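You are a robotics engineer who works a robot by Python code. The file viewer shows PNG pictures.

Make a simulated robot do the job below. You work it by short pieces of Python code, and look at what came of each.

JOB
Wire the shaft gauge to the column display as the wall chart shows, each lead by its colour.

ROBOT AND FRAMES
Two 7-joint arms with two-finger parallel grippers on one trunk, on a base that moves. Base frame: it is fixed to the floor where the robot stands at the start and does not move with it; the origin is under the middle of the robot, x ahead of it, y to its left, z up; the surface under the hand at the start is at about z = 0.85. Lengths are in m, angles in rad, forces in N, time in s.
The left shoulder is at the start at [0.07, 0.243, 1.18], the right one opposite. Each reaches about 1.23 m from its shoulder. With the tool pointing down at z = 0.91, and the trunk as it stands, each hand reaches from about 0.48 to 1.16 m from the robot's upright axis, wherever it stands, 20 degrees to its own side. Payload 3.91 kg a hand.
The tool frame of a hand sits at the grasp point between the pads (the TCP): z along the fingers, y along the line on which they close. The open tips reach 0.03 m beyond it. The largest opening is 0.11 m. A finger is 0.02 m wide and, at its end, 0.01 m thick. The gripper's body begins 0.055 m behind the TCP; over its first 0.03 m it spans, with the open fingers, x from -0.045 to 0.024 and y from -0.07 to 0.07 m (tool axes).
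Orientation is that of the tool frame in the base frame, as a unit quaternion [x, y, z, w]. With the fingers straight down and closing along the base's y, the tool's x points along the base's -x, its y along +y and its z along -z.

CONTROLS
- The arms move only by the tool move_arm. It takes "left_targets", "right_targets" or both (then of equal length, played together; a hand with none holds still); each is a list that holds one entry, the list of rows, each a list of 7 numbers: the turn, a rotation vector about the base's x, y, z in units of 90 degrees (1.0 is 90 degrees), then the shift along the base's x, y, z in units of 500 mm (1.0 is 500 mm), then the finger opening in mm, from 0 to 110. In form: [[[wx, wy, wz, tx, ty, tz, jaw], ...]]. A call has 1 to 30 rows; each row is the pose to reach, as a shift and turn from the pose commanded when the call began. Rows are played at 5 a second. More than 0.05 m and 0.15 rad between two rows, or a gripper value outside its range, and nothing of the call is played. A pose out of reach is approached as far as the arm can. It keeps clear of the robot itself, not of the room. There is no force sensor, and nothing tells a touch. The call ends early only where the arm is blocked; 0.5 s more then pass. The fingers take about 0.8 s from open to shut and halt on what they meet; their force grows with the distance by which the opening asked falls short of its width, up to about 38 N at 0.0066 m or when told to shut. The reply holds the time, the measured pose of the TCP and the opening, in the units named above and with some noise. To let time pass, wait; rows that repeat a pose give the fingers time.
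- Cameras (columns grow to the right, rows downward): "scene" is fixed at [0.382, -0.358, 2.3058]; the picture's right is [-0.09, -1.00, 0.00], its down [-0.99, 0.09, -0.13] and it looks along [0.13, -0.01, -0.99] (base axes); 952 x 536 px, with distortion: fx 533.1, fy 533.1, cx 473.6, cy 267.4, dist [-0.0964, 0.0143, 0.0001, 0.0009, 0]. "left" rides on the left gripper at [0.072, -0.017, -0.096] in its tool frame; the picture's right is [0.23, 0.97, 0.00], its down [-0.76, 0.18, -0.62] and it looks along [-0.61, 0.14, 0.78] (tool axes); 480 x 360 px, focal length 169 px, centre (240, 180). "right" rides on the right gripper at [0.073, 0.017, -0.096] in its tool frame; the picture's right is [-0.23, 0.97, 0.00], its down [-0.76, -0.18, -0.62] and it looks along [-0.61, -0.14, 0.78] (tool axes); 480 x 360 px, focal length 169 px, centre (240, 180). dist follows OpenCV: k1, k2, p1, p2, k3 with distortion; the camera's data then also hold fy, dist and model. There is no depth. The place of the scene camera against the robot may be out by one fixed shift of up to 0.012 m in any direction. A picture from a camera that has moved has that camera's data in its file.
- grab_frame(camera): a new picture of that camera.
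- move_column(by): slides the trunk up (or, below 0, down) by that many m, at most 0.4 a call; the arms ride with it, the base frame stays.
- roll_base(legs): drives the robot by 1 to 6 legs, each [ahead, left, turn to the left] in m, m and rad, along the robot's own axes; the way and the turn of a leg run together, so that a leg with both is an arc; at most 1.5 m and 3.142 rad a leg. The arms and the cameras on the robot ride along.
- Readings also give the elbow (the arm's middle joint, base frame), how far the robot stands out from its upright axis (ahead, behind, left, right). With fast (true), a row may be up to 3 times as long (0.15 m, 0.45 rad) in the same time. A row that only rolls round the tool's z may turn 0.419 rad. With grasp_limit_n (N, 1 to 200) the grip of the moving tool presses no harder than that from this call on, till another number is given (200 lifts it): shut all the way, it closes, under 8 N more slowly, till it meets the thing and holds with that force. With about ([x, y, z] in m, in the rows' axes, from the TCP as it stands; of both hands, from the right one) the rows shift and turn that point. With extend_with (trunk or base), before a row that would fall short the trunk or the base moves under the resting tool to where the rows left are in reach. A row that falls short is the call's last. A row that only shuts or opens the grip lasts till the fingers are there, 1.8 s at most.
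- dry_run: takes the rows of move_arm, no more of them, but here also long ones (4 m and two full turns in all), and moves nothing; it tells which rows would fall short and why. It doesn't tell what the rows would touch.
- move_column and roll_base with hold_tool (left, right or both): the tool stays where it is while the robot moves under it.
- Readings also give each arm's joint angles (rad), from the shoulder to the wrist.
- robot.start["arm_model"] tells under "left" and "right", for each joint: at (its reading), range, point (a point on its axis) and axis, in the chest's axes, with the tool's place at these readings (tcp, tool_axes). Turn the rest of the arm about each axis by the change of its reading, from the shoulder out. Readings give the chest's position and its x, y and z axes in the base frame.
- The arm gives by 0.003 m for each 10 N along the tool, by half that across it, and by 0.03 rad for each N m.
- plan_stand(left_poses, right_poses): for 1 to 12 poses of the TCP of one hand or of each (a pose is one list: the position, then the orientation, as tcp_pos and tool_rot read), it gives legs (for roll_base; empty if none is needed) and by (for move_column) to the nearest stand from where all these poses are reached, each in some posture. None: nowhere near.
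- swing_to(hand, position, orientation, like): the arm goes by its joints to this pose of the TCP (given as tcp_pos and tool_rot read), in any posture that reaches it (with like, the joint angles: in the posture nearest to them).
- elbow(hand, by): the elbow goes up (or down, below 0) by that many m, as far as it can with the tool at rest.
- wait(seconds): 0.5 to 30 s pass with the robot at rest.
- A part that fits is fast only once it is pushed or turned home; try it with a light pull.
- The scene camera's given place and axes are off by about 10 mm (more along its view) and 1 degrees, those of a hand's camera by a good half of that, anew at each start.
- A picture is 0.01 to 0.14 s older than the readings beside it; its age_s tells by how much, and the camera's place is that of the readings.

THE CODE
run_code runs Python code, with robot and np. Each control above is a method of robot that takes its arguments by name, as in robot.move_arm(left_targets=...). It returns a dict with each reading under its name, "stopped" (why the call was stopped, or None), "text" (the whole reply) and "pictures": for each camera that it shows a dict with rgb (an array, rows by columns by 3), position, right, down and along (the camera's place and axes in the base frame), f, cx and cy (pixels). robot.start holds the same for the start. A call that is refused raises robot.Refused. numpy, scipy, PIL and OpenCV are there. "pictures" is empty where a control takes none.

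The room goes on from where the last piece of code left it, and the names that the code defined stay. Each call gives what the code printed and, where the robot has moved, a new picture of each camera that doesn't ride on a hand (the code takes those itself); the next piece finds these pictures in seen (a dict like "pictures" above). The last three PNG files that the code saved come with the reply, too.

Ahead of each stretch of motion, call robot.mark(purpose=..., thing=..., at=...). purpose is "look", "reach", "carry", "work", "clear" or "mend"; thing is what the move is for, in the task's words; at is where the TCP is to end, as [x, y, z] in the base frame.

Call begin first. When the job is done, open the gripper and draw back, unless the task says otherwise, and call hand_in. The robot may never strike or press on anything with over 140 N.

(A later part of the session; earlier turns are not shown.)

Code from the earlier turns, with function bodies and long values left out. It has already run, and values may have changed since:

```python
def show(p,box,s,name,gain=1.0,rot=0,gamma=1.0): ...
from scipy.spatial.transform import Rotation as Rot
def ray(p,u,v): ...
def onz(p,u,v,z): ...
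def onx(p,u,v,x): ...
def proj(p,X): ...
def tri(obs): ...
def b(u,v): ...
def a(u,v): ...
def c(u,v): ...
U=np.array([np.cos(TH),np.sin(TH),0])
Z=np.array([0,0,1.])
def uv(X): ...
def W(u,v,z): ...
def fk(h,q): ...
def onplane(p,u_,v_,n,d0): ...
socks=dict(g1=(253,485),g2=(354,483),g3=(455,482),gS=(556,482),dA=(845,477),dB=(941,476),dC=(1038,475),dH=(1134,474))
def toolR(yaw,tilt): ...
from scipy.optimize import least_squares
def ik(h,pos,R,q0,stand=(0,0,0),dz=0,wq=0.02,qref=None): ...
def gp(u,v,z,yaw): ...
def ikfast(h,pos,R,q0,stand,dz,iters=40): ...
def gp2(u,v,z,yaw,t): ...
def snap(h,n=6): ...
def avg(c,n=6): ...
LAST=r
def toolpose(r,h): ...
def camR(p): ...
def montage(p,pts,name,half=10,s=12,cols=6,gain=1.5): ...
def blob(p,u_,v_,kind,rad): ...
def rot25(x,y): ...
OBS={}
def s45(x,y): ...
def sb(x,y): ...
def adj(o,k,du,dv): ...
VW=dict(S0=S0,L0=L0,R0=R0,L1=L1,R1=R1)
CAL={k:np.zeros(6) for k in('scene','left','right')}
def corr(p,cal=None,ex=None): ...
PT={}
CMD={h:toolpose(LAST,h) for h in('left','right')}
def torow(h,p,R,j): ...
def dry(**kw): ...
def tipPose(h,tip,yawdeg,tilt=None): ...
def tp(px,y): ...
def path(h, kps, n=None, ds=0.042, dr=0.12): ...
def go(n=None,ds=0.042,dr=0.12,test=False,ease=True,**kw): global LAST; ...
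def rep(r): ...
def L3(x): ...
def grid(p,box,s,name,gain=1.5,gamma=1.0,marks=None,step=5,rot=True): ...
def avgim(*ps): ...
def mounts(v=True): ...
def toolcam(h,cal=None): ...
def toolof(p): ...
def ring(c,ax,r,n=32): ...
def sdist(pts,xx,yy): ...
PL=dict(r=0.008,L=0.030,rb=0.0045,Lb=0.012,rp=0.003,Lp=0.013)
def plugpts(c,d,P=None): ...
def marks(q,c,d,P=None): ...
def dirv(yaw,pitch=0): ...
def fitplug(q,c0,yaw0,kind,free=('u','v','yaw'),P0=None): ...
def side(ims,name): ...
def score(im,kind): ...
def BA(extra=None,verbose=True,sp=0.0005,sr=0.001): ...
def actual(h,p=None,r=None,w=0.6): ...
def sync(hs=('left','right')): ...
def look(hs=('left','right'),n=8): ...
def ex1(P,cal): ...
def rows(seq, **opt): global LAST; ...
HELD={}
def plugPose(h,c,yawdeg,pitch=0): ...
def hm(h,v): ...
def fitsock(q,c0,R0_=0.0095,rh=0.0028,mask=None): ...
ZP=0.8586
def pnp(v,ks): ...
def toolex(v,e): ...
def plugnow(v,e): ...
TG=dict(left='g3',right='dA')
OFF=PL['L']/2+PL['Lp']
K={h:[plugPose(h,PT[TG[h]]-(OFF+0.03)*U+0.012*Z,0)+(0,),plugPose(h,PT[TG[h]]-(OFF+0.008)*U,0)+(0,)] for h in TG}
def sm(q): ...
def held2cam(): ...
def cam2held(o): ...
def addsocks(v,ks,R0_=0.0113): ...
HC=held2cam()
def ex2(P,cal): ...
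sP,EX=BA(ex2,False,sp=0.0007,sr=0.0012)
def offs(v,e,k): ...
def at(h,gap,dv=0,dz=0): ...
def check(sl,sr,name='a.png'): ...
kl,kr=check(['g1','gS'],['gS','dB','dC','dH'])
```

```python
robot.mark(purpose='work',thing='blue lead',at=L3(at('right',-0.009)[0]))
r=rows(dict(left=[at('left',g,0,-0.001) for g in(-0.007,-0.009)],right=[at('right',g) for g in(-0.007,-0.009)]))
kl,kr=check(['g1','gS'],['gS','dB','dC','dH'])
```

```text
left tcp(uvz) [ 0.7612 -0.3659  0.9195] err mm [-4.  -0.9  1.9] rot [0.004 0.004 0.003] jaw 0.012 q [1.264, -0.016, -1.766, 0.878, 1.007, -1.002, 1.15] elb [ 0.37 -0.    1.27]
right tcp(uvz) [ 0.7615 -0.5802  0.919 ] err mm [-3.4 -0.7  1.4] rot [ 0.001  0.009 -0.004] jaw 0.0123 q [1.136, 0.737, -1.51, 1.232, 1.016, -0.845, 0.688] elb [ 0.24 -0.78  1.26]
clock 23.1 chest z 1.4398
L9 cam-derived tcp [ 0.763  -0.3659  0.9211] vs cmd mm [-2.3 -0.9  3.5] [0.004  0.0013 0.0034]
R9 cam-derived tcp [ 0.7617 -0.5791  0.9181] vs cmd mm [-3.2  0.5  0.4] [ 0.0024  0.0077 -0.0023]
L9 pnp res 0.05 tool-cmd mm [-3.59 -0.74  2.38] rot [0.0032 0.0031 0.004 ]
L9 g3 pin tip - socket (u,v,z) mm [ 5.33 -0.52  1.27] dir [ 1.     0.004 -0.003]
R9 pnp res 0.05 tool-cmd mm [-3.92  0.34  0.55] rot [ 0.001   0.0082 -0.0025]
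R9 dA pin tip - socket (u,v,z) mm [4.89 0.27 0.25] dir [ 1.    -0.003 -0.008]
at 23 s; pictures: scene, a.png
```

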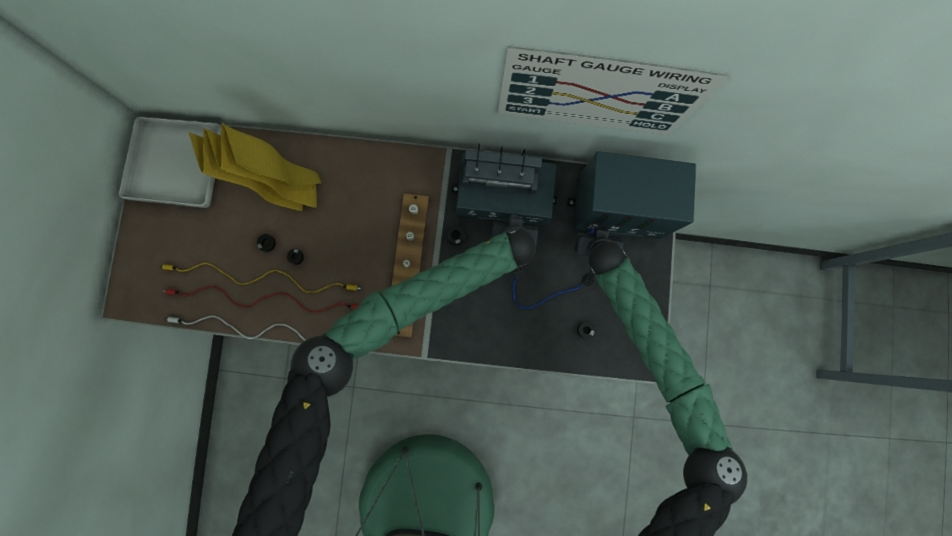

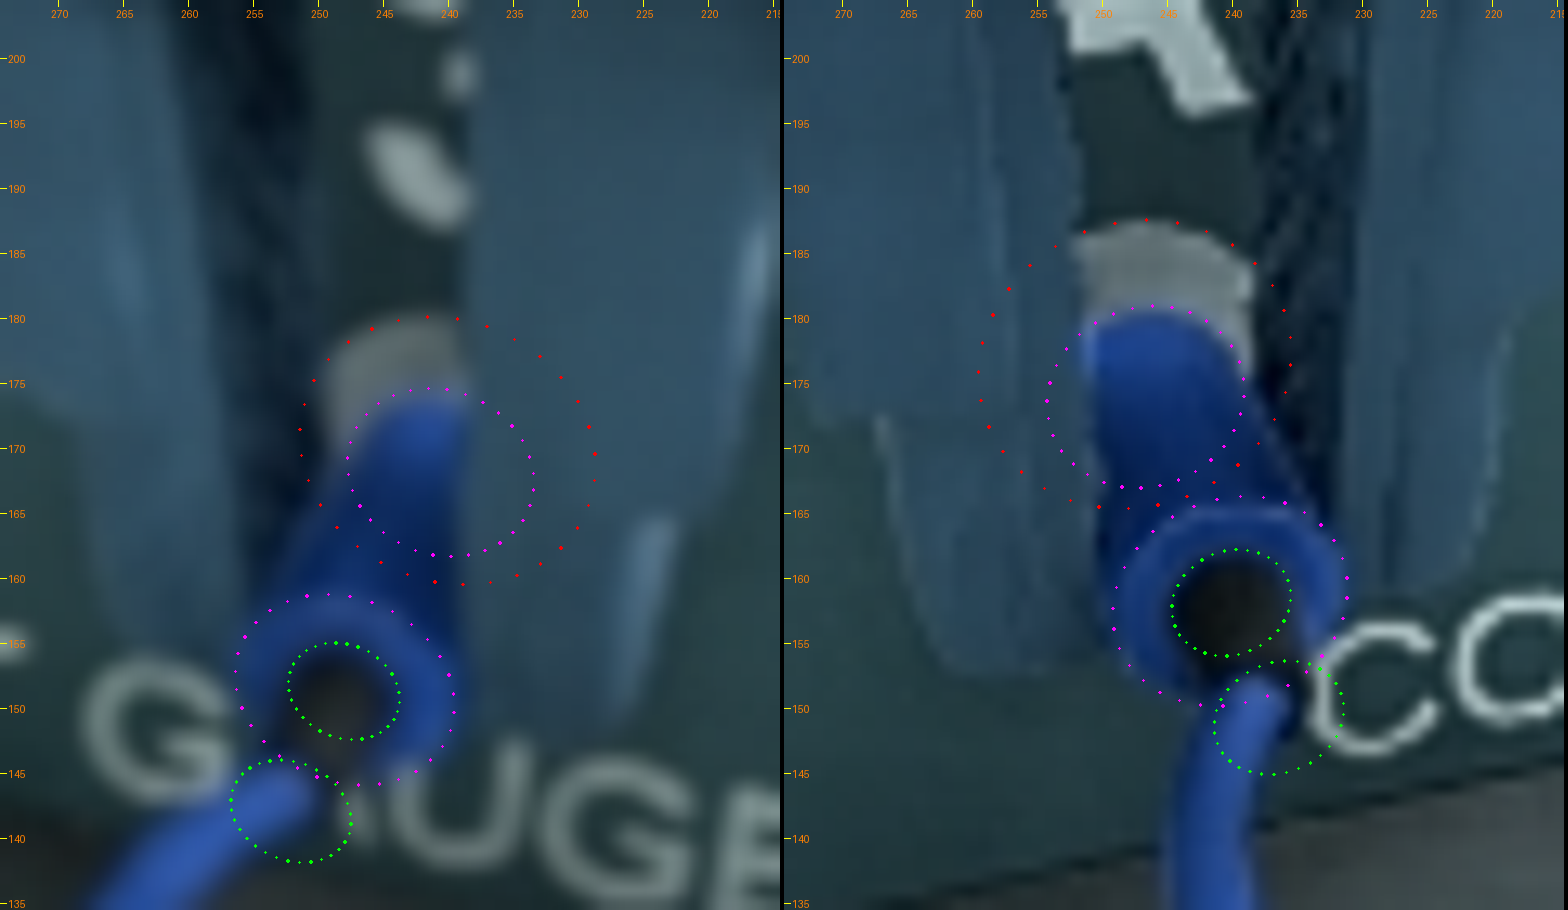

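```python
robot.mark(purpose='work',thing='blue lead',at=L3(at('right',-0.0105)[0]))
r=rows({h:[at(h,g) for g in(-0.0115,-0.014,-0.016,-0.0175)] for h in TG})
kl,kr=check(['g1','gS'],['gS','dB','dC','dH'])
```

```text
left tcp(uvz) [ 0.7666 -0.364   0.9193] err mm [-7.1  1.   0.7] rot [0.009 0.014 0.002] jaw 0.012 q [1.258, -0.031, -1.758, 0.836, 1.026, -1.002, 1.112] elb [ 0.37 -0.01  1.27]
right tcp(uvz) [ 0.7669 -0.5799  0.9189] err mm [-6.4 -0.4  1.3] rot [ 0.003  0.01  -0.002] jaw 0.0123 q [1.138, 0.721, -1.506, 1.203, 1.035, -0.845, 0.66] elb [ 0.24 -0.77  1.26]
clock 24.0 chest z 1.4409
L10 cam-derived tcp [ 0.7657 -0.3654  0.9206] vs cmd mm [-8.1 -0.4  2. ] [0.0087 0.0137 0.0039]
R10 cam-derived tcp [ 0.768  -0.579   0.9173] vs cmd mm [-5.4  0.5 -0.4] [0.0038 0.0122 0.    ]
L10 pnp res 0.05 tool-cmd mm [-7.73 -0.72  1.6 ] rot [0.006  0.0154 0.0031]
L10 g3 pin tip - socket (u,v,z) mm [ 9.4  -0.46  1.05] dir [ 1.     0.003 -0.015]
R10 pnp res 0.06 tool-cmd mm [-6.87  0.22  0.64] rot [ 0.0015  0.0126 -0.0002]
R10 dA pin tip - socket (u,v,z) mm [10.34  0.25  0.19] dir [ 1.    -0.    -0.013]
at 24 s; pictures: scene, a.png
```

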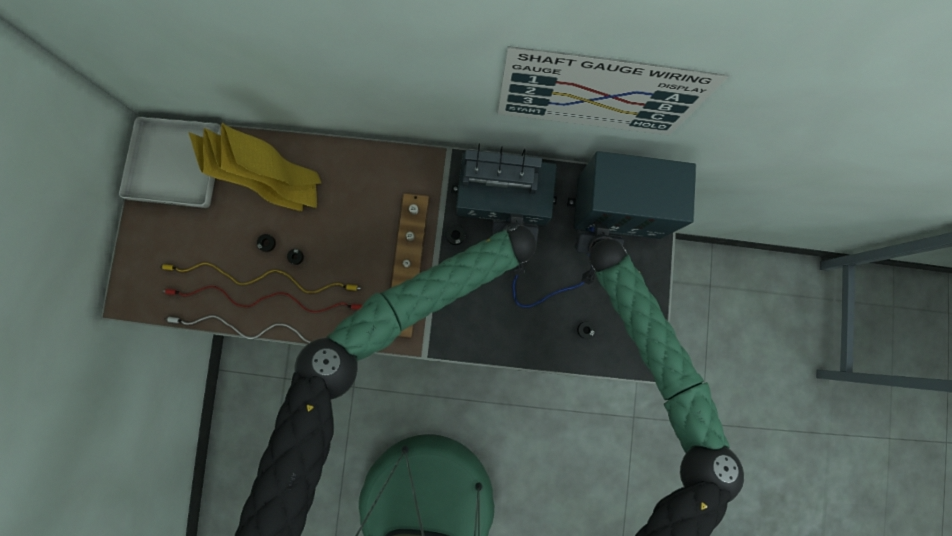

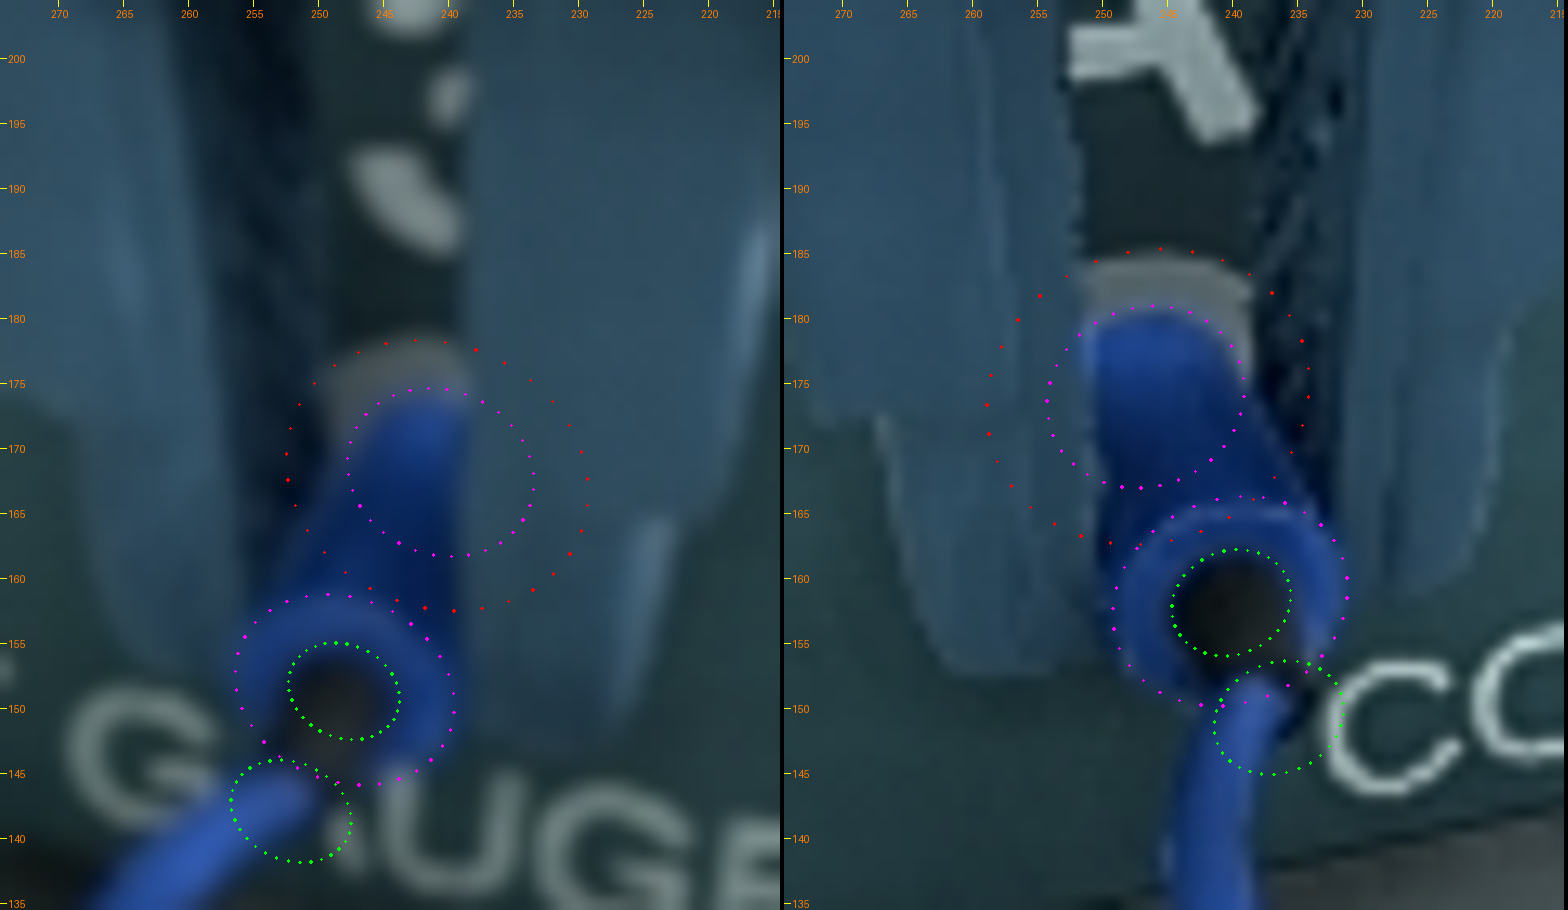

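```python
r=rows({h:[at(h,g) for g in(-0.019,-0.0205)] for h in TG})
kl,kr=check(['g1','gS'],['gS','dB','dC','dH'])
```

```text
left tcp(uvz) [ 0.7691 -0.3637  0.9201] err mm [-7.6  1.3  1.5] rot [0.015 0.017 0.003] jaw 0.0122 q [1.255, -0.044, -1.752, 0.805, 1.037, -1.002, 1.091] elb [ 0.36 -0.02  1.27]
right tcp(uvz) [ 0.7672 -0.58    0.9191] err mm [-9.2 -0.5  1.5] rot [ 0.002  0.017 -0.002] jaw 0.0123 q [1.138, 0.716, -1.504, 1.19, 1.045, -0.85, 0.648] elb [ 0.24 -0.77  1.26]
clock 24.8 chest z 1.4411
L11 cam-derived tcp [ 0.7689 -0.3655  0.9193] vs cmd mm [-7.8 -0.5  0.8] [0.0131 0.0179 0.004 ]
R11 cam-derived tcp [ 0.7682 -0.5802  0.9176] vs cmd mm [-8.2 -0.7 -0.1] [ 0.0049  0.0177 -0.0014]
L11 pnp res 0.06 tool-cmd mm [-8.4  -0.82  0.48] rot [0.0097 0.0206 0.0035]
L11 g3 pin tip - socket (u,v,z) mm [11.6  -0.46 -0.25] dir [ 1.     0.004 -0.021]
R11 pnp res 0.04 tool-cmd mm [-9.7   0.17  0.8 ] rot [ 0.0008  0.0183 -0.0004]
R11 dA pin tip - socket (u,v,z) mm [10.38  0.18  0.14] dir [ 1.    -0.    -0.018]
at 25 s; pictures: scene, a.png
```

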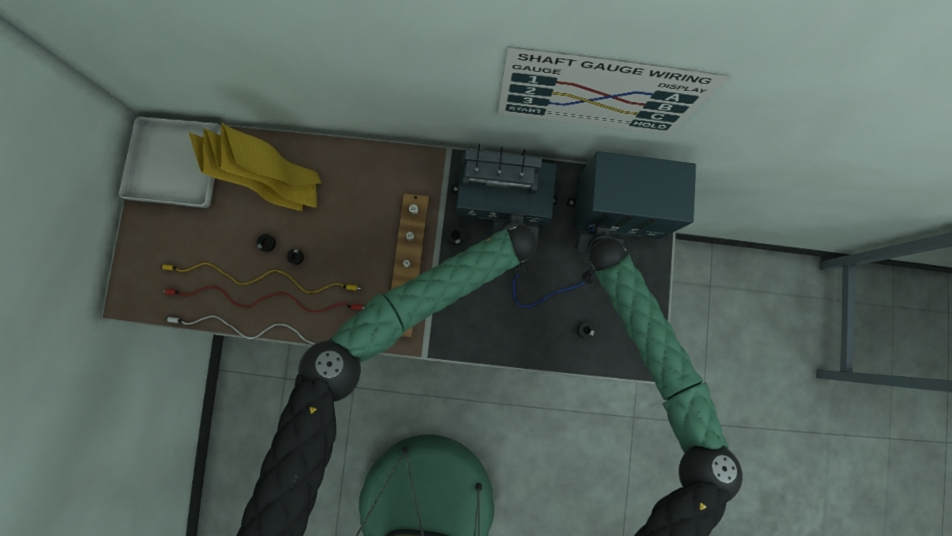

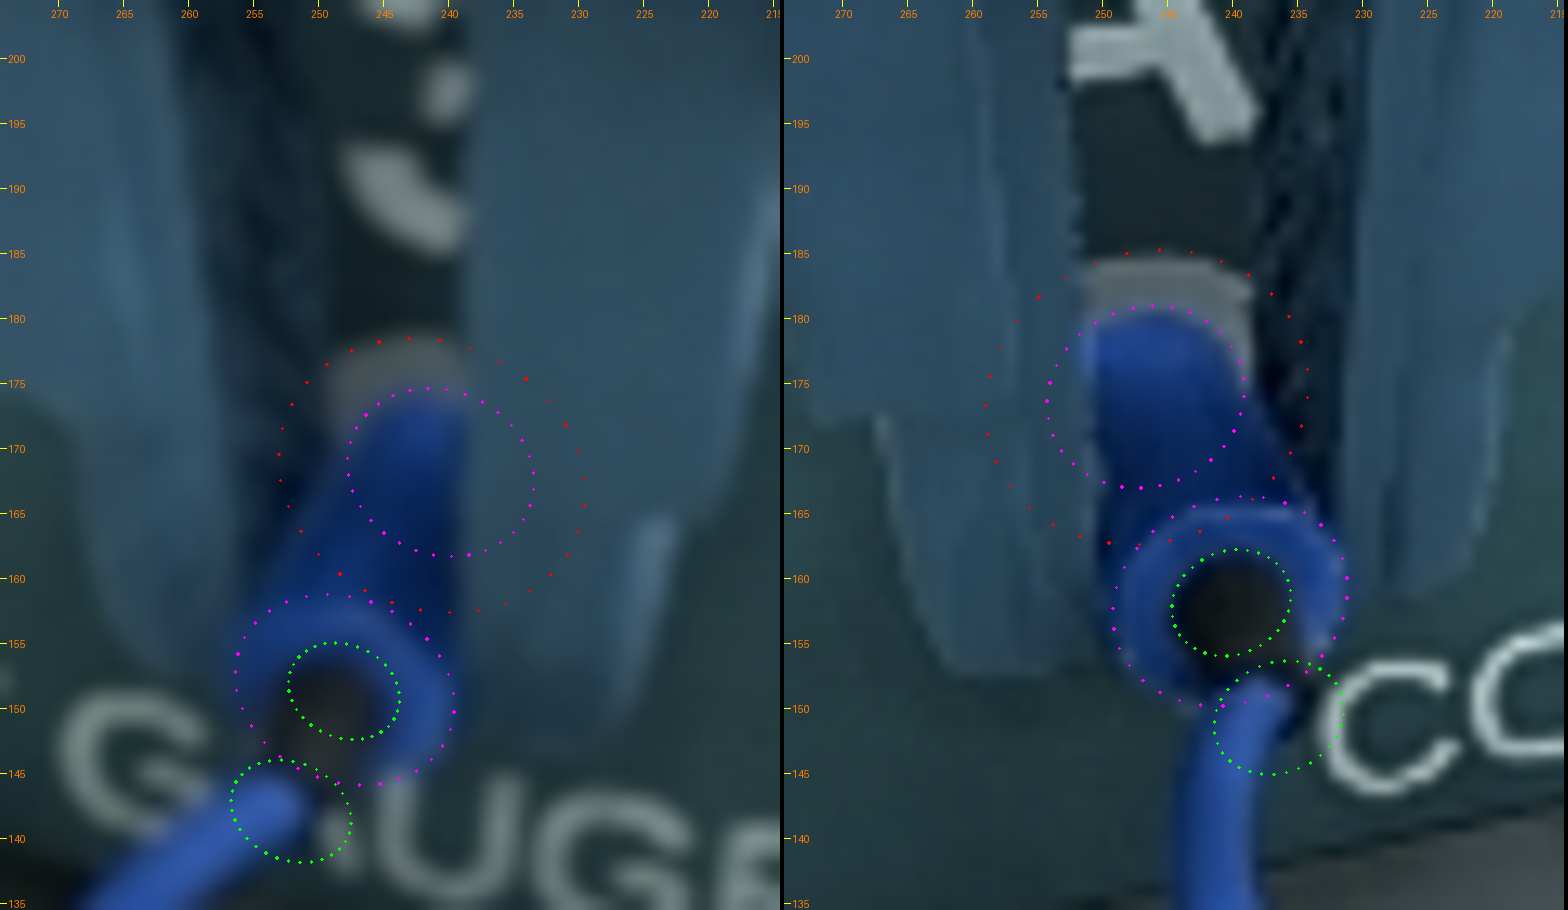

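```python
robot.mark(purpose='work',thing='blue lead',at=L3(at('right',-0.0088)[0]))
r=rows(dict(left=[at('left',g,0,-0.0003) for g in(-0.015,-0.0102)],right=[at('right',g) for g in(-0.014,-0.0088)]))
kl,kr=check(['g1','gS'],['gS','dB','dC','dH'])
```

```text
left tcp(uvz) [ 0.7688 -0.3636  0.9196] err mm [2.4 1.4 1.3] rot [ 0.006 -0.002  0.006] jaw 0.0122 q [1.26, -0.023, -1.759, 0.86, 1.0, -1.0, 1.141] elb [ 0.37 -0.    1.27]
right tcp(uvz) [ 0.7667 -0.5799  0.9186] err mm [ 2.1 -0.3  1. ] rot [ 0.001  0.002 -0.004] jaw 0.0123 q [1.134, 0.735, -1.501, 1.229, 1.009, -0.843, 0.686] elb [ 0.24 -0.78  1.26]
clock 25.5 chest z 1.4398
L12 cam-derived tcp [ 0.769  -0.3658  0.9192] vs cmd mm [ 2.6 -0.8  1. ] [ 0.0043 -0.002   0.0048]
R12 cam-derived tcp [ 0.7678 -0.5795  0.9189] vs cmd mm [ 3.2 -0.   1.3] [ 0.0017  0.0007 -0.0016]
L12 pnp res 0.05 tool-cmd mm [ 1.67 -0.72  0.18] rot [ 0.005  -0.0003  0.0048]
L12 g3 pin tip - socket (u,v,z) mm [11.87 -0.42 -0.11] dir [1.    0.005 0.   ]
code23:11: RuntimeWarning: overflow encountered in exp
  c=c0+W(0,x[0],x[1]);a=1/(1+np.exp(1.7*sdist(proj(q,ring(c,U,x[2])),X,Y)/(abs(x[4])*1e3)));b_=1/(1+np.exp(1.7*sdist(proj(q,ring(c,U,abs(x[3])+1e-5)),X,Y)/(abs(x[4])*1e3)))
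R12 pnp res 0.07 tool-cmd mm [1.6  0.17 0.34] rot [ 0.0006  0.0019 -0.0018]
R12 dA pin tip - socket (u,v,z) mm [10.35  0.12  0.27] dir [ 1.    -0.002 -0.002]
at 25 s; pictures: scene, a.png
```

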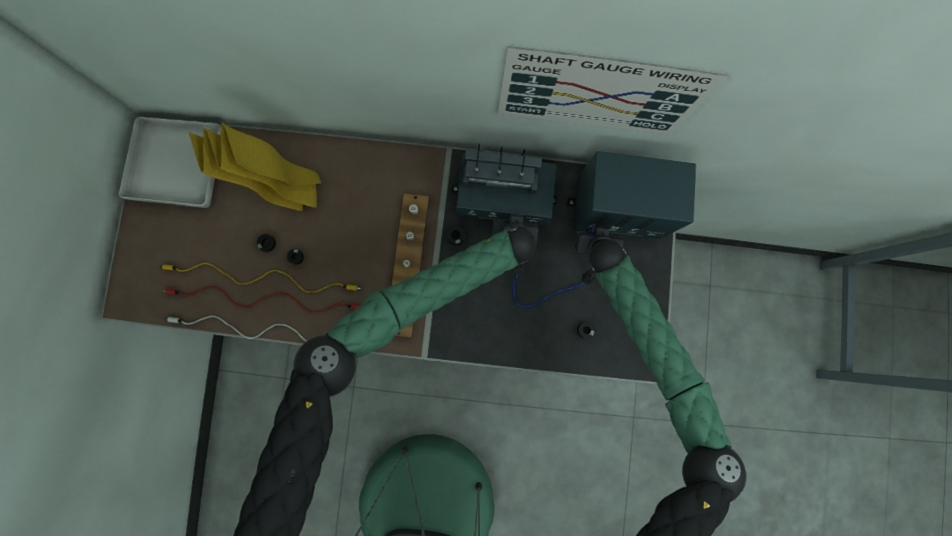

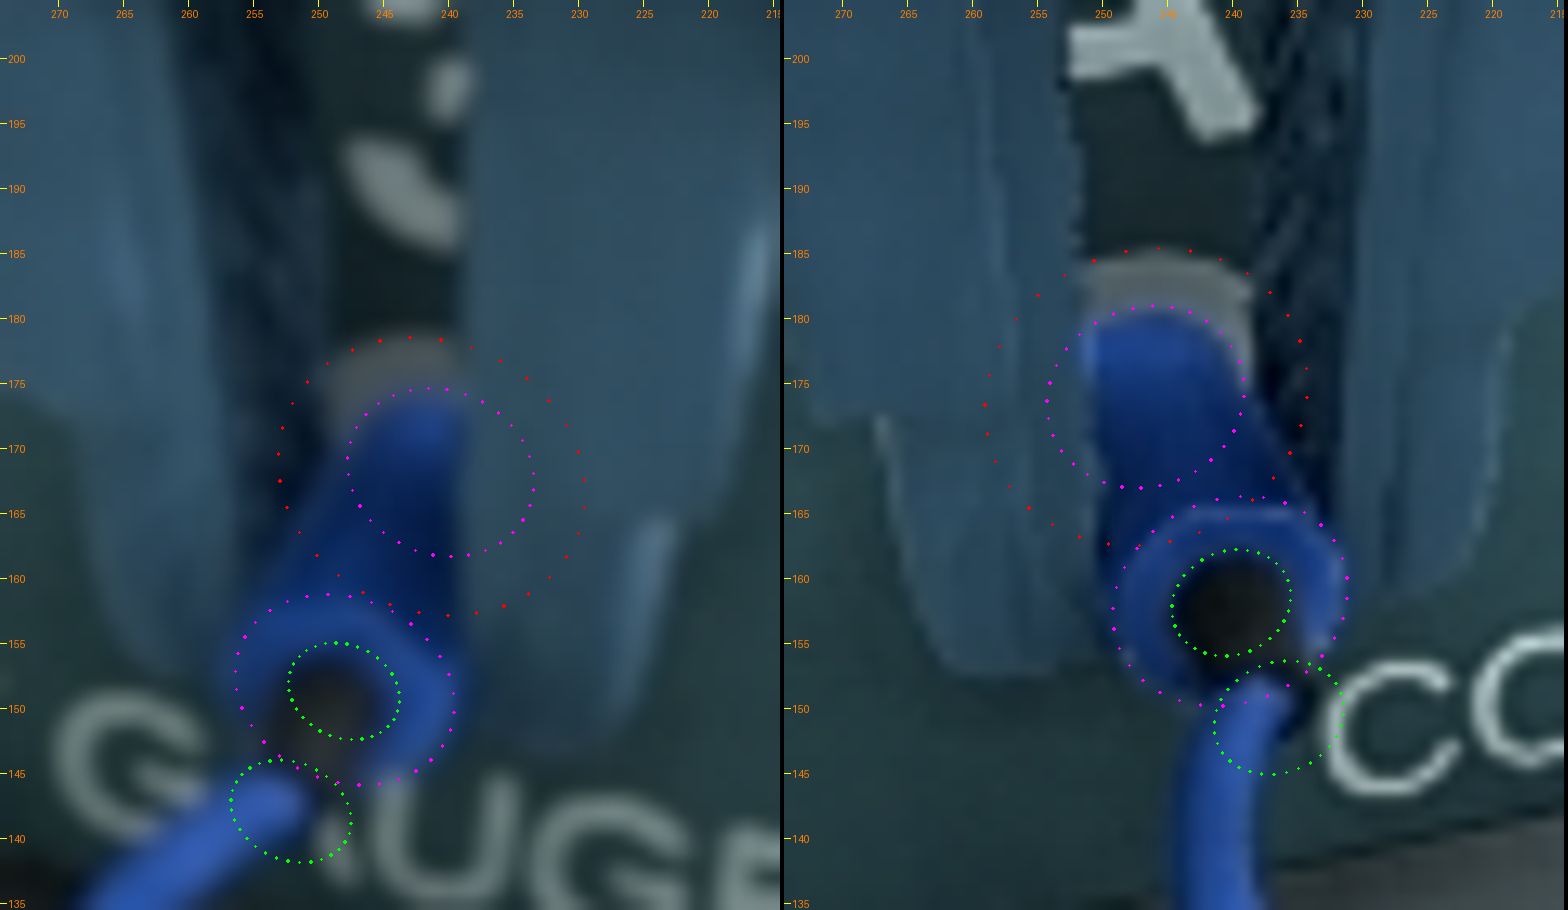

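```python
import warnings;warnings.filterwarnings('ignore')
def release(thing,back=0.075,up=0.07):
    K={h:[(CMD[h][0]+0.4*W(-back*0.7,0,up),CMD[h][1],40),(CMD[h][0]+W(-back,0,up),CMD[h][1],40)] for h in TG}
    robot.mark(purpose='clear',thing=thing,at=L3(K['right'][-1][0]))
    rows({h:[(CMD[h][0]+0.001*U,CMD[h][1],36)]*2 for h in TG})
    assert min(LAST['left_gripper_width'],LAST['right_gripper_width'])>0.025
    return go(ds=0.03,**K)
r=release('blue lead')
kl,kr=look()
def seated(q,ks): 
    m=[]
    for k in ks: m+=marks(q,PT[k]-PL['L']/2*U,U)[:1]+[(proj(q,ring(PT[k],U,0.0113)),(255,0,0))]
    return m
def crop(q,X,hw,s,m,gain=1.7):
    u_,v_=np.round(proj(q,X)).astype(int);return grid(q,(u_-hw,v_-hw,u_+hw,v_+hw),s,None,gain,0.9,marks=m,step=10)
ql,qr=corr(VW[kl]),corr(VW[kr])
side([crop(ql,PT['dA']-0.01*U,30,12,seated(ql,['dA'])),crop(qr,PT['g3']-0.01*U,30,12,seated(qr,['g3']))],'a.png')
show(VW[kl],(0,0,480,260),3,'l.png',1.5,180);show(VW[kr],(0,0,480,260),3,'r.png',1.5,180)
```

```text
left tcp(uvz) [ 0.768  -0.3646  0.9182] err mm [ 0.6  0.4 -0.1] rot [ 0.006 -0.002  0.006] jaw 0.036 q [1.262, -0.017, -1.759, 0.867, 0.998, -1.002, 1.145] elb [ 0.37 -0.    1.27]
right tcp(uvz) [ 0.7651 -0.5792  0.9199] err mm [-0.5  0.3  2.3] rot [ 0.001  0.002 -0.004] jaw 0.0356 q [1.133, 0.737, -1.501, 1.234, 1.007, -0.843, 0.688] elb [ 0.23 -0.78  1.26]
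clock 26.3 chest z 1.4397
left tcp(uvz) [ 0.6918 -0.3645  0.9905] err mm [0.4 0.5 2.2] rot [ 0.004 -0.     0.007] jaw 0.0402 q [1.354, 0.11, -1.78, 1.244, 0.965, -1.143, 1.354] elb [0.38 0.06 1.32]
right tcp(uvz) [ 0.688  -0.5812  0.9886] err mm [-1.7 -1.6  1. ] rot [ 0.003  0.002 -0.004] jaw 0.0408 q [1.166, 0.902, -1.499, 1.546, 0.953, -0.953, 0.824] elb [ 0.19 -0.84  1.3 ]
clock 27.8 chest z 1.4409
L13 cam-derived tcp [ 0.6914 -0.3662  0.9908] vs cmd mm [-0.  -1.2  2.6] [ 0.003  -0.0022  0.0035]
R13 cam-derived tcp [ 0.6898 -0.5797  0.9877] vs cmd mm [ 0.1 -0.2  0. ] [ 0.0024  0.0011 -0.0032]
at 28 s; pictures: scene, a.png, l.png, r.png
```

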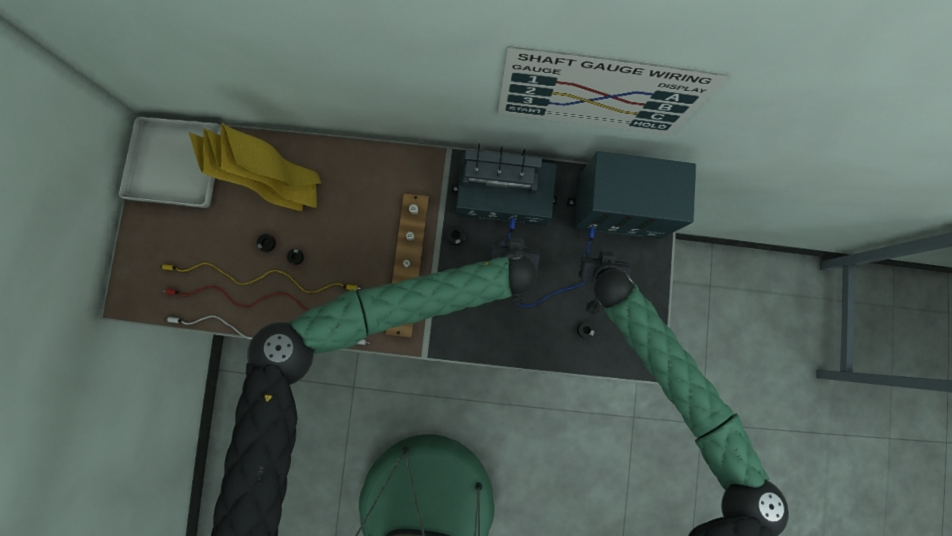

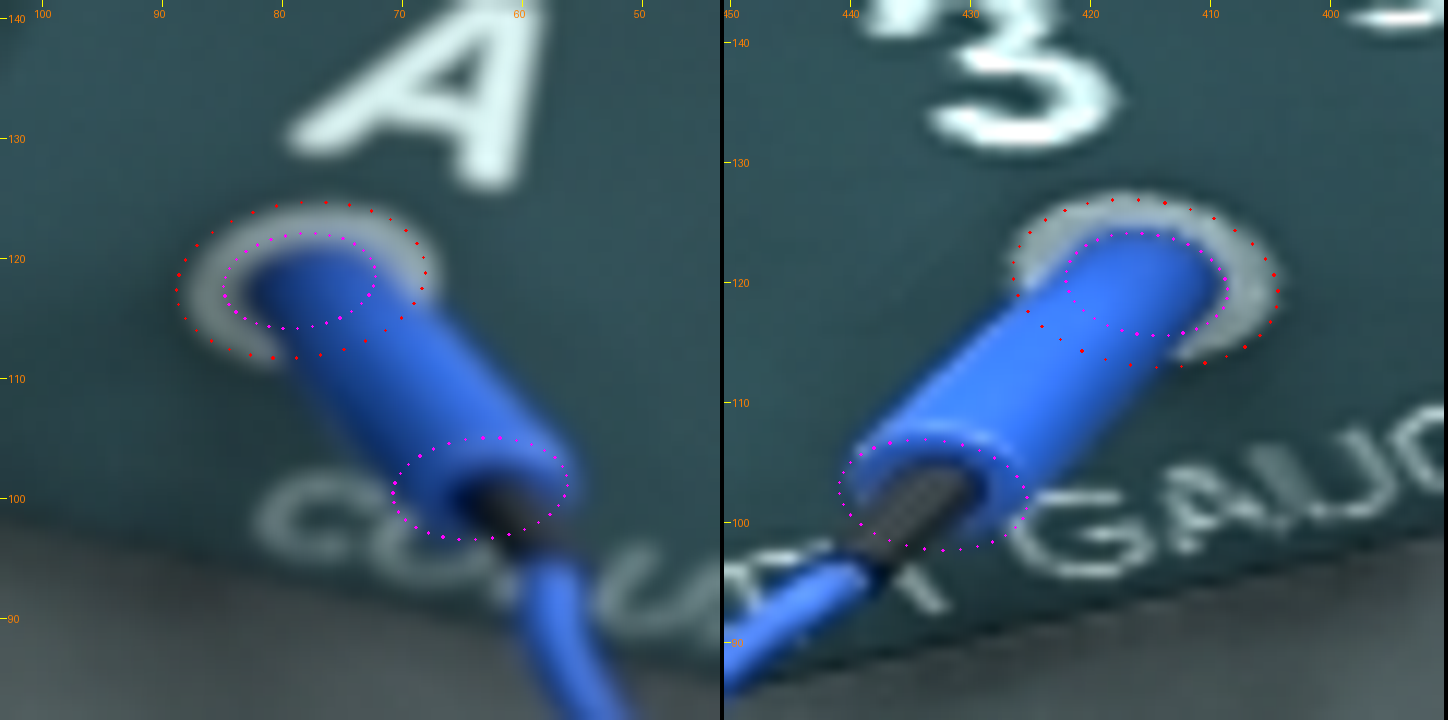

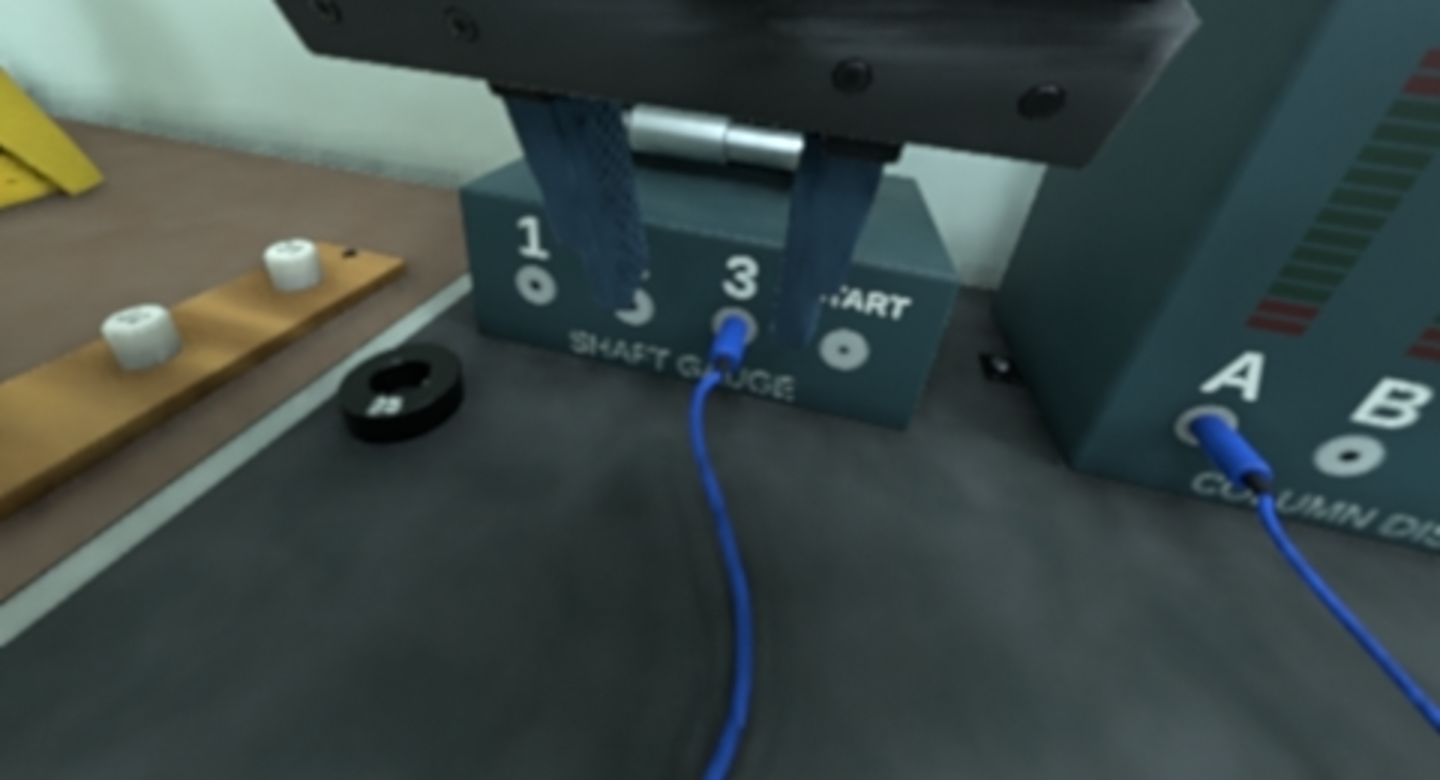

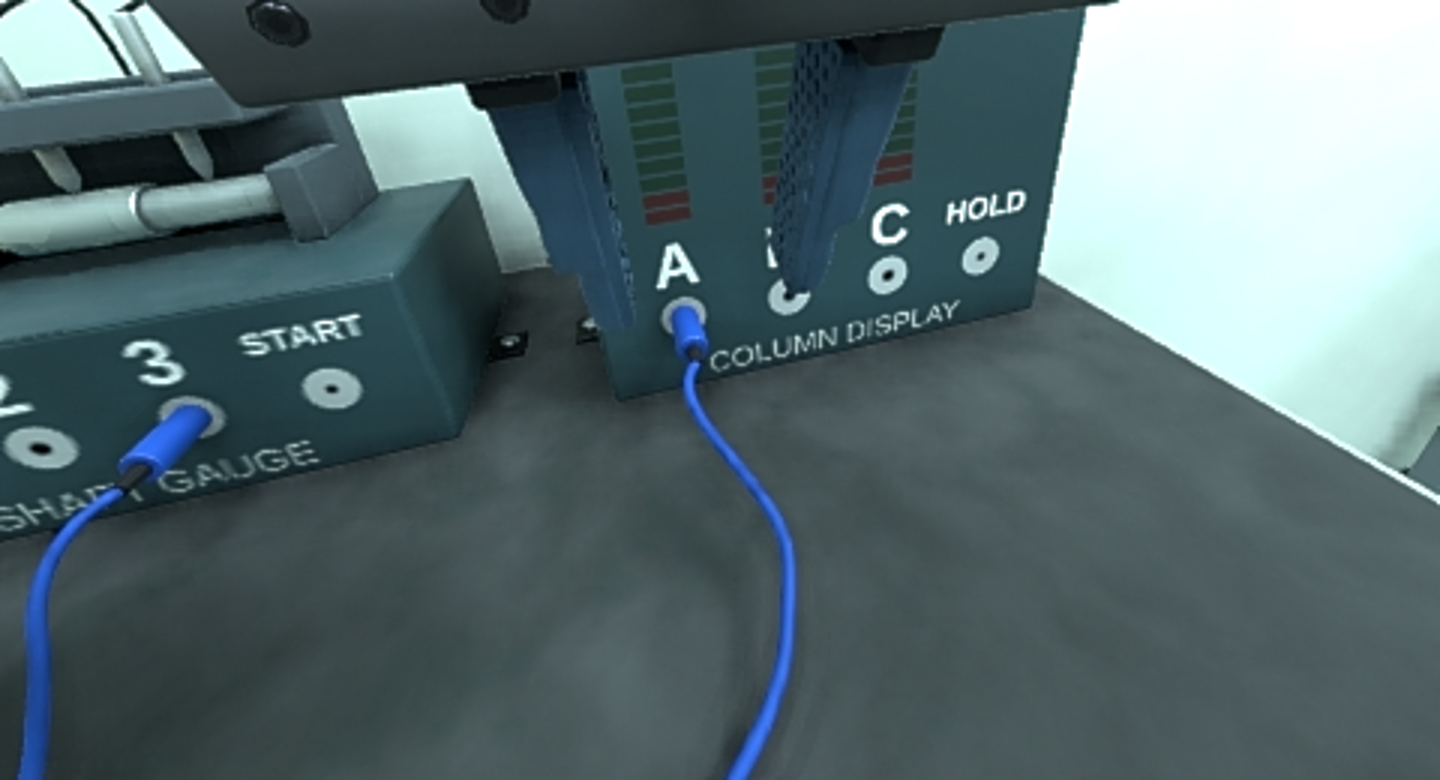

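```python
sync()
def tp_(h,u_,v_,z_,yw,j=40): return tipPose(h,W(u_,v_,z_),yw)+(j,)
def hover(h,k,yw,dz=0.075,j=40): 
    return tipPose(h,np.r_[PT[k][:2],0.857+dz],yw)+(j,)
KL=[tp_('left',.62,-.18,1.02,15),tp_('left',.565,.35,1.01,72),hover('left','yL',90)]
KR=[tp_('right',.62,-.45,1.02,-15),tp_('right',.565,-.10,1.0,-72),hover('right','yR',-90)]
rw=go(left=KL,right=KR,test=True,ds=0.045)
print(np.round([np.linalg.norm(a_[0]-b_[0]) for a_,b_ in zip(rw['left'],rw['right'])],2))
dry(left=[k[:2] for k in KL]+[hover('left','yL',90,0)[:2]],right=[k[:2] for k in KR]+[hover('right','yR',-90,0)[:2]])
dry(left=[k[:2] for k in KL[:2]]+[hover('left','rL',90)[:2],hover('left','rL',90,0)[:2]],right=[k[:2] for k in KR[:2]]+[hover('right','rR',-90)[:2],hover('right','rR',-90,0)[:2]])
dry(left=[k[:2] for k in KL[:2]]+[hover('left','wL',90)[:2],hover('left','wL',90,0)[:2]],right=[k[:2] for k in KR[:2]]+[hover('right','wR',-90)[:2],hover('right','wR',-90,0)[:2]])
```

```text
25 every row is in reach
[0.22 0.23 0.25 0.26 0.27 0.28 0.29 0.31 0.32 0.33 0.34 0.35 0.37 0.38
 0.39 0.4  0.41 0.42 0.43 0.45 0.46 0.47 0.48 0.49 0.49]
every row is in reach
every row is in reach
every row is in reach
at 28 s; pictures: scene
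```

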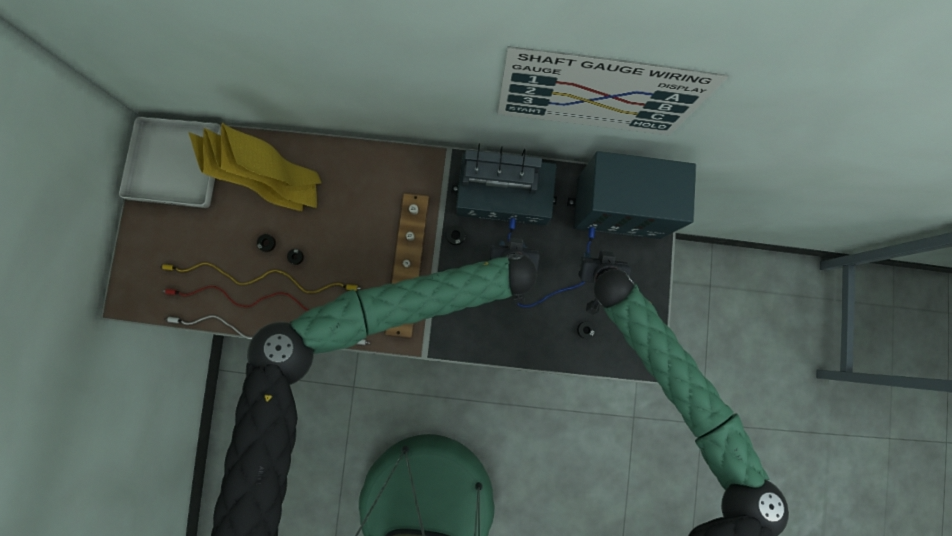

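```python
robot.mark(purpose='reach',thing='yellow lead',at=L3(KR[-1][0]))
r=go(left=KL,right=KR,ds=0.045)
kl,kr=look()
def measure(kl,kr,col,kind):
    ims=[];out={}
    for h,v,k,yw in(('left',kl,col+'L',90),('right',kr,col+'R',-90)):
        q=corr(VW[v]);c_,y_,P_=fitplug(q,np.r_[PT[k][:2],ZP],np.radians(yw),kind,('u','v','yaw','r','L'));print(k,uv(c_),'d',np.round(uv(c_-PT[k])*1e3,1),'yaw',np.degrees(y_),'r,L',P_['r'],P_['L'])
        out[h]=(c_,y_);ims.append(crop(q,c_,32,12,marks(q,c_,dirv(y_)),1.3))
    side(ims,'a.png');return out
ZP=0.8585
M=measure(kl,kr,'y','y');HV=(kl,kr)
show(VW[kl],(0,0,480,260),2.5,'l.png',1.3,180);show(VW[kr],(0,0,480,260),2.5,'r.png',1.3,180)
```

```text
left tcp(uvz) [0.5585 0.5532 0.9565] err mm [-0.7 -0.7 -2.5] rot [-0.     0.    -0.001] jaw 0.0402 q [1.293, 1.141, -1.768, 1.333, 1.079, -1.241, 1.974] elb [0.1  0.52 1.36]
right tcp(uvz) [0.5633 0.0605 0.9594] err mm [ 1.1 -0.4  0.9] rot [-0.004  0.001  0.001] jaw 0.0408 q [1.126, -0.206, -1.51, 0.946, 0.925, -1.881, 2.717] elb [ 0.33 -0.3   1.22]
clock 33.9 chest z 1.4418
L14 cam-derived tcp [0.559  0.5539 0.9558] vs cmd mm [-0.2  0.  -3.1] [0.0024 0.0001 0.0011]
R14 cam-derived tcp [0.5614 0.0606 0.959 ] vs cmd mm [-0.9 -0.3  0.5] [-0.0047  0.0014 -0.0001]
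yL [0.5604 0.5678 0.8585] d [ 1.2  0.7 -1. ] yaw 90.7812534215566 r,L 0.007838031686078363 0.02452135281052332
yR [0.5615 0.0462 0.8585] d [-0.8 -0.6 -1.2] yaw -90.40720878373513 r,L 0.0076846077608302 0.025042438384663555
at 34 s; pictures: scene, a.png, l.png, r.png
```

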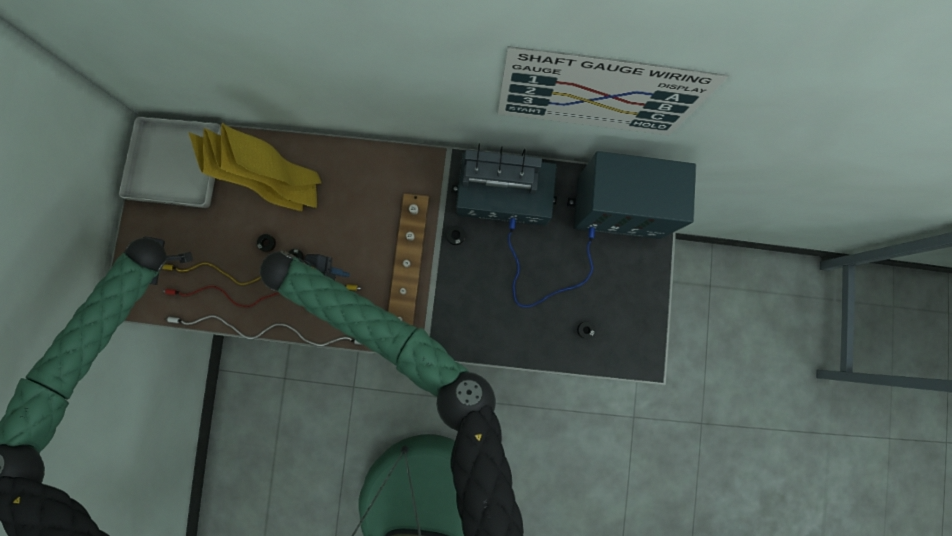

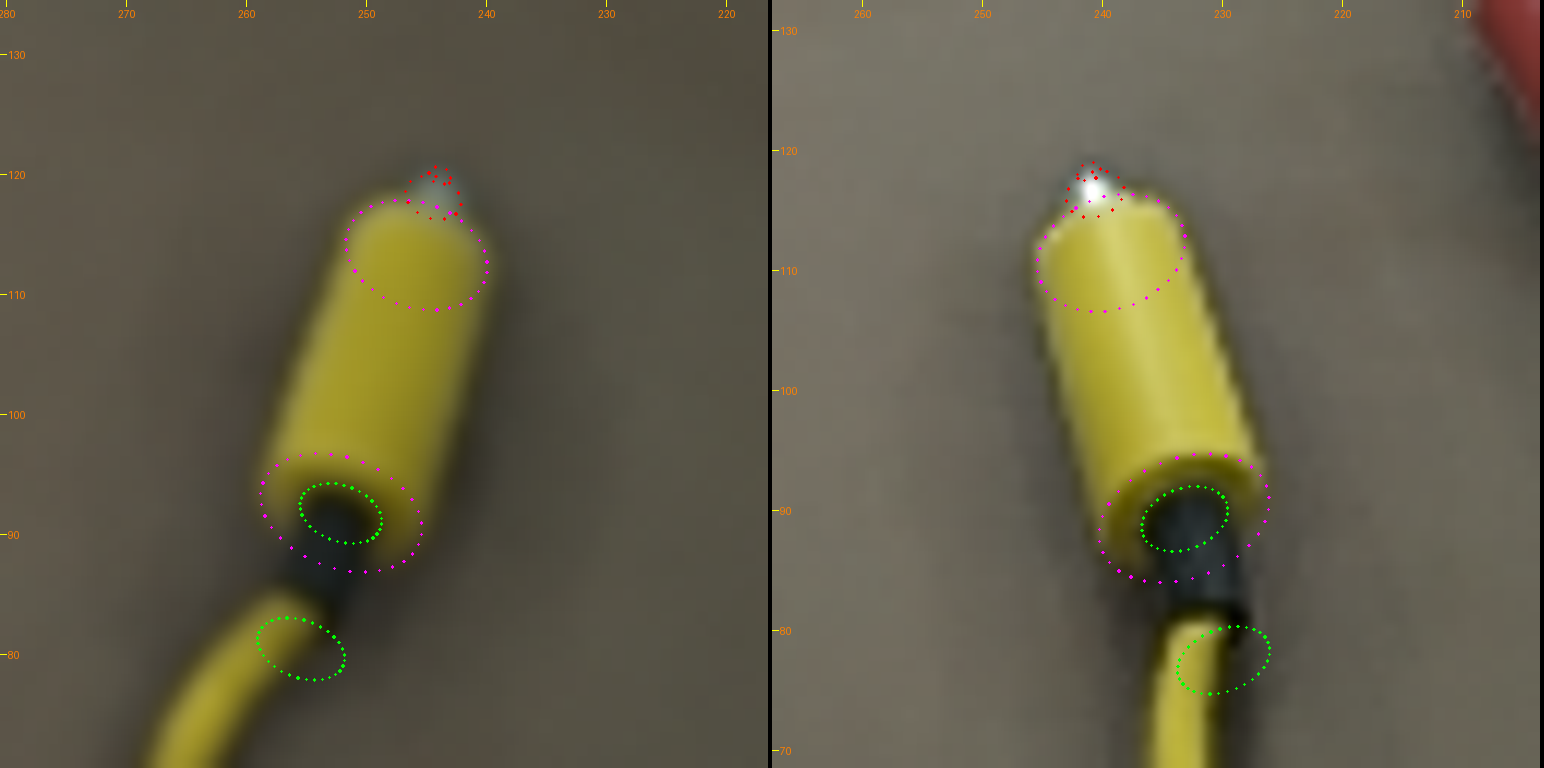

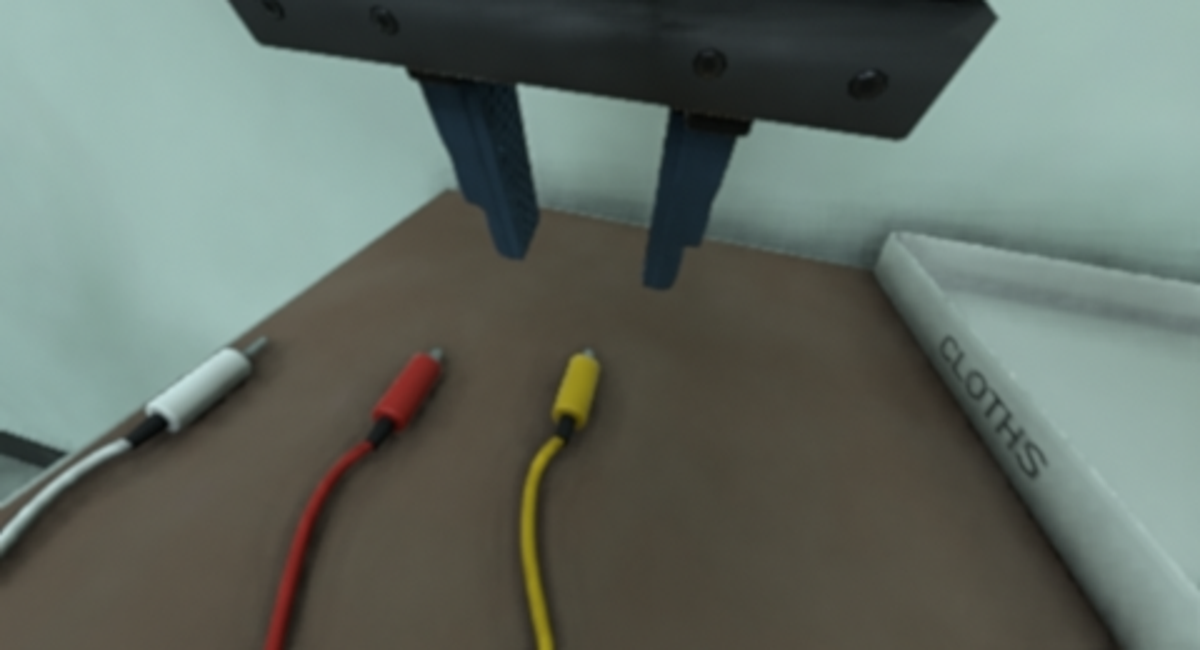

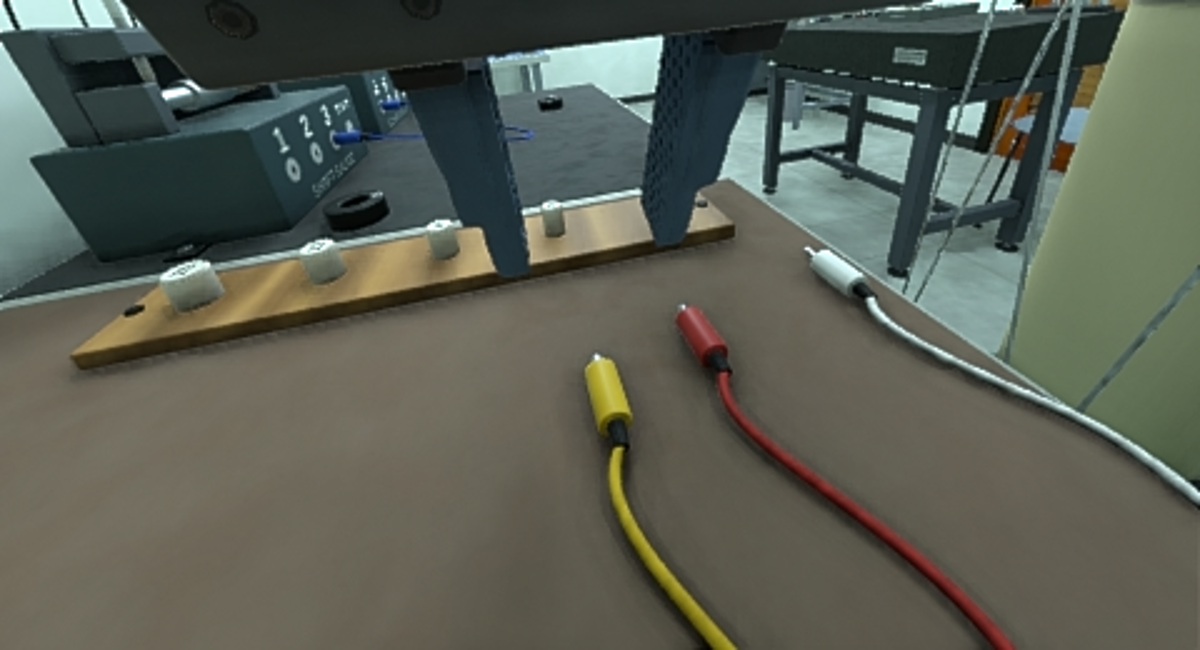

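```python
def descend(M,thing,zt=0.8555,jaw=32):
    sync();K={}
    for h,yw in(('left',90),('right',-90)):
        c_,y_=M[h];tip=c_+0.0015*dirv(y_);tip[2]=zt;K[h]=[tipPose(h,tip,(yw+np.degrees(y_))/2)+(jaw,)]
    robot.mark(purpose='reach',thing=thing,at=L3(K['right'][0][0]))
    go(ds=0.024,**K)
    kl,kr=look();ims=[]
    for h,v in(('left',kl),('right',kr)):
        q=corr(VW[v]);c_,y_=M[h];ims.append(grid(q,(210,130,280,200),11,None,1.4,marks=marks(q,c_,dirv(y_))[:2]))
    side(ims,'a.png');return kl,kr
DV=descend(M,'yellow lead')
```

```text
left tcp(uvz) [0.561  0.5559 0.884 ] err mm [ 0.5 -0.3  1.5] rot [-0.002 -0.002 -0.002] jaw 0.0322 q [1.21, 1.073, -1.782, 1.222, 1.08, -1.14, 1.99] elb [0.12 0.5  1.33]
right tcp(uvz) [0.5607 0.0594 0.8815] err mm [-0.8  0.6 -0.5] rot [-0.004  0.     0.001] jaw 0.0315 q [1.065, -0.25, -1.56, 0.805, 0.89, -1.768, 2.683] elb [ 0.31 -0.27  1.19]
clock 35.7 chest z 1.4413
L15 cam-derived tcp [0.5612 0.5573 0.8845] vs cmd mm [0.8 1.2 2. ] [ 0.0007 -0.0022 -0.0037]
R15 cam-derived tcp [0.5615 0.0595 0.8816] vs cmd mm [-0.   0.7 -0.4] [-0.0015 -0.001  -0.0008]
at 36 s; pictures: scene, a.png
```

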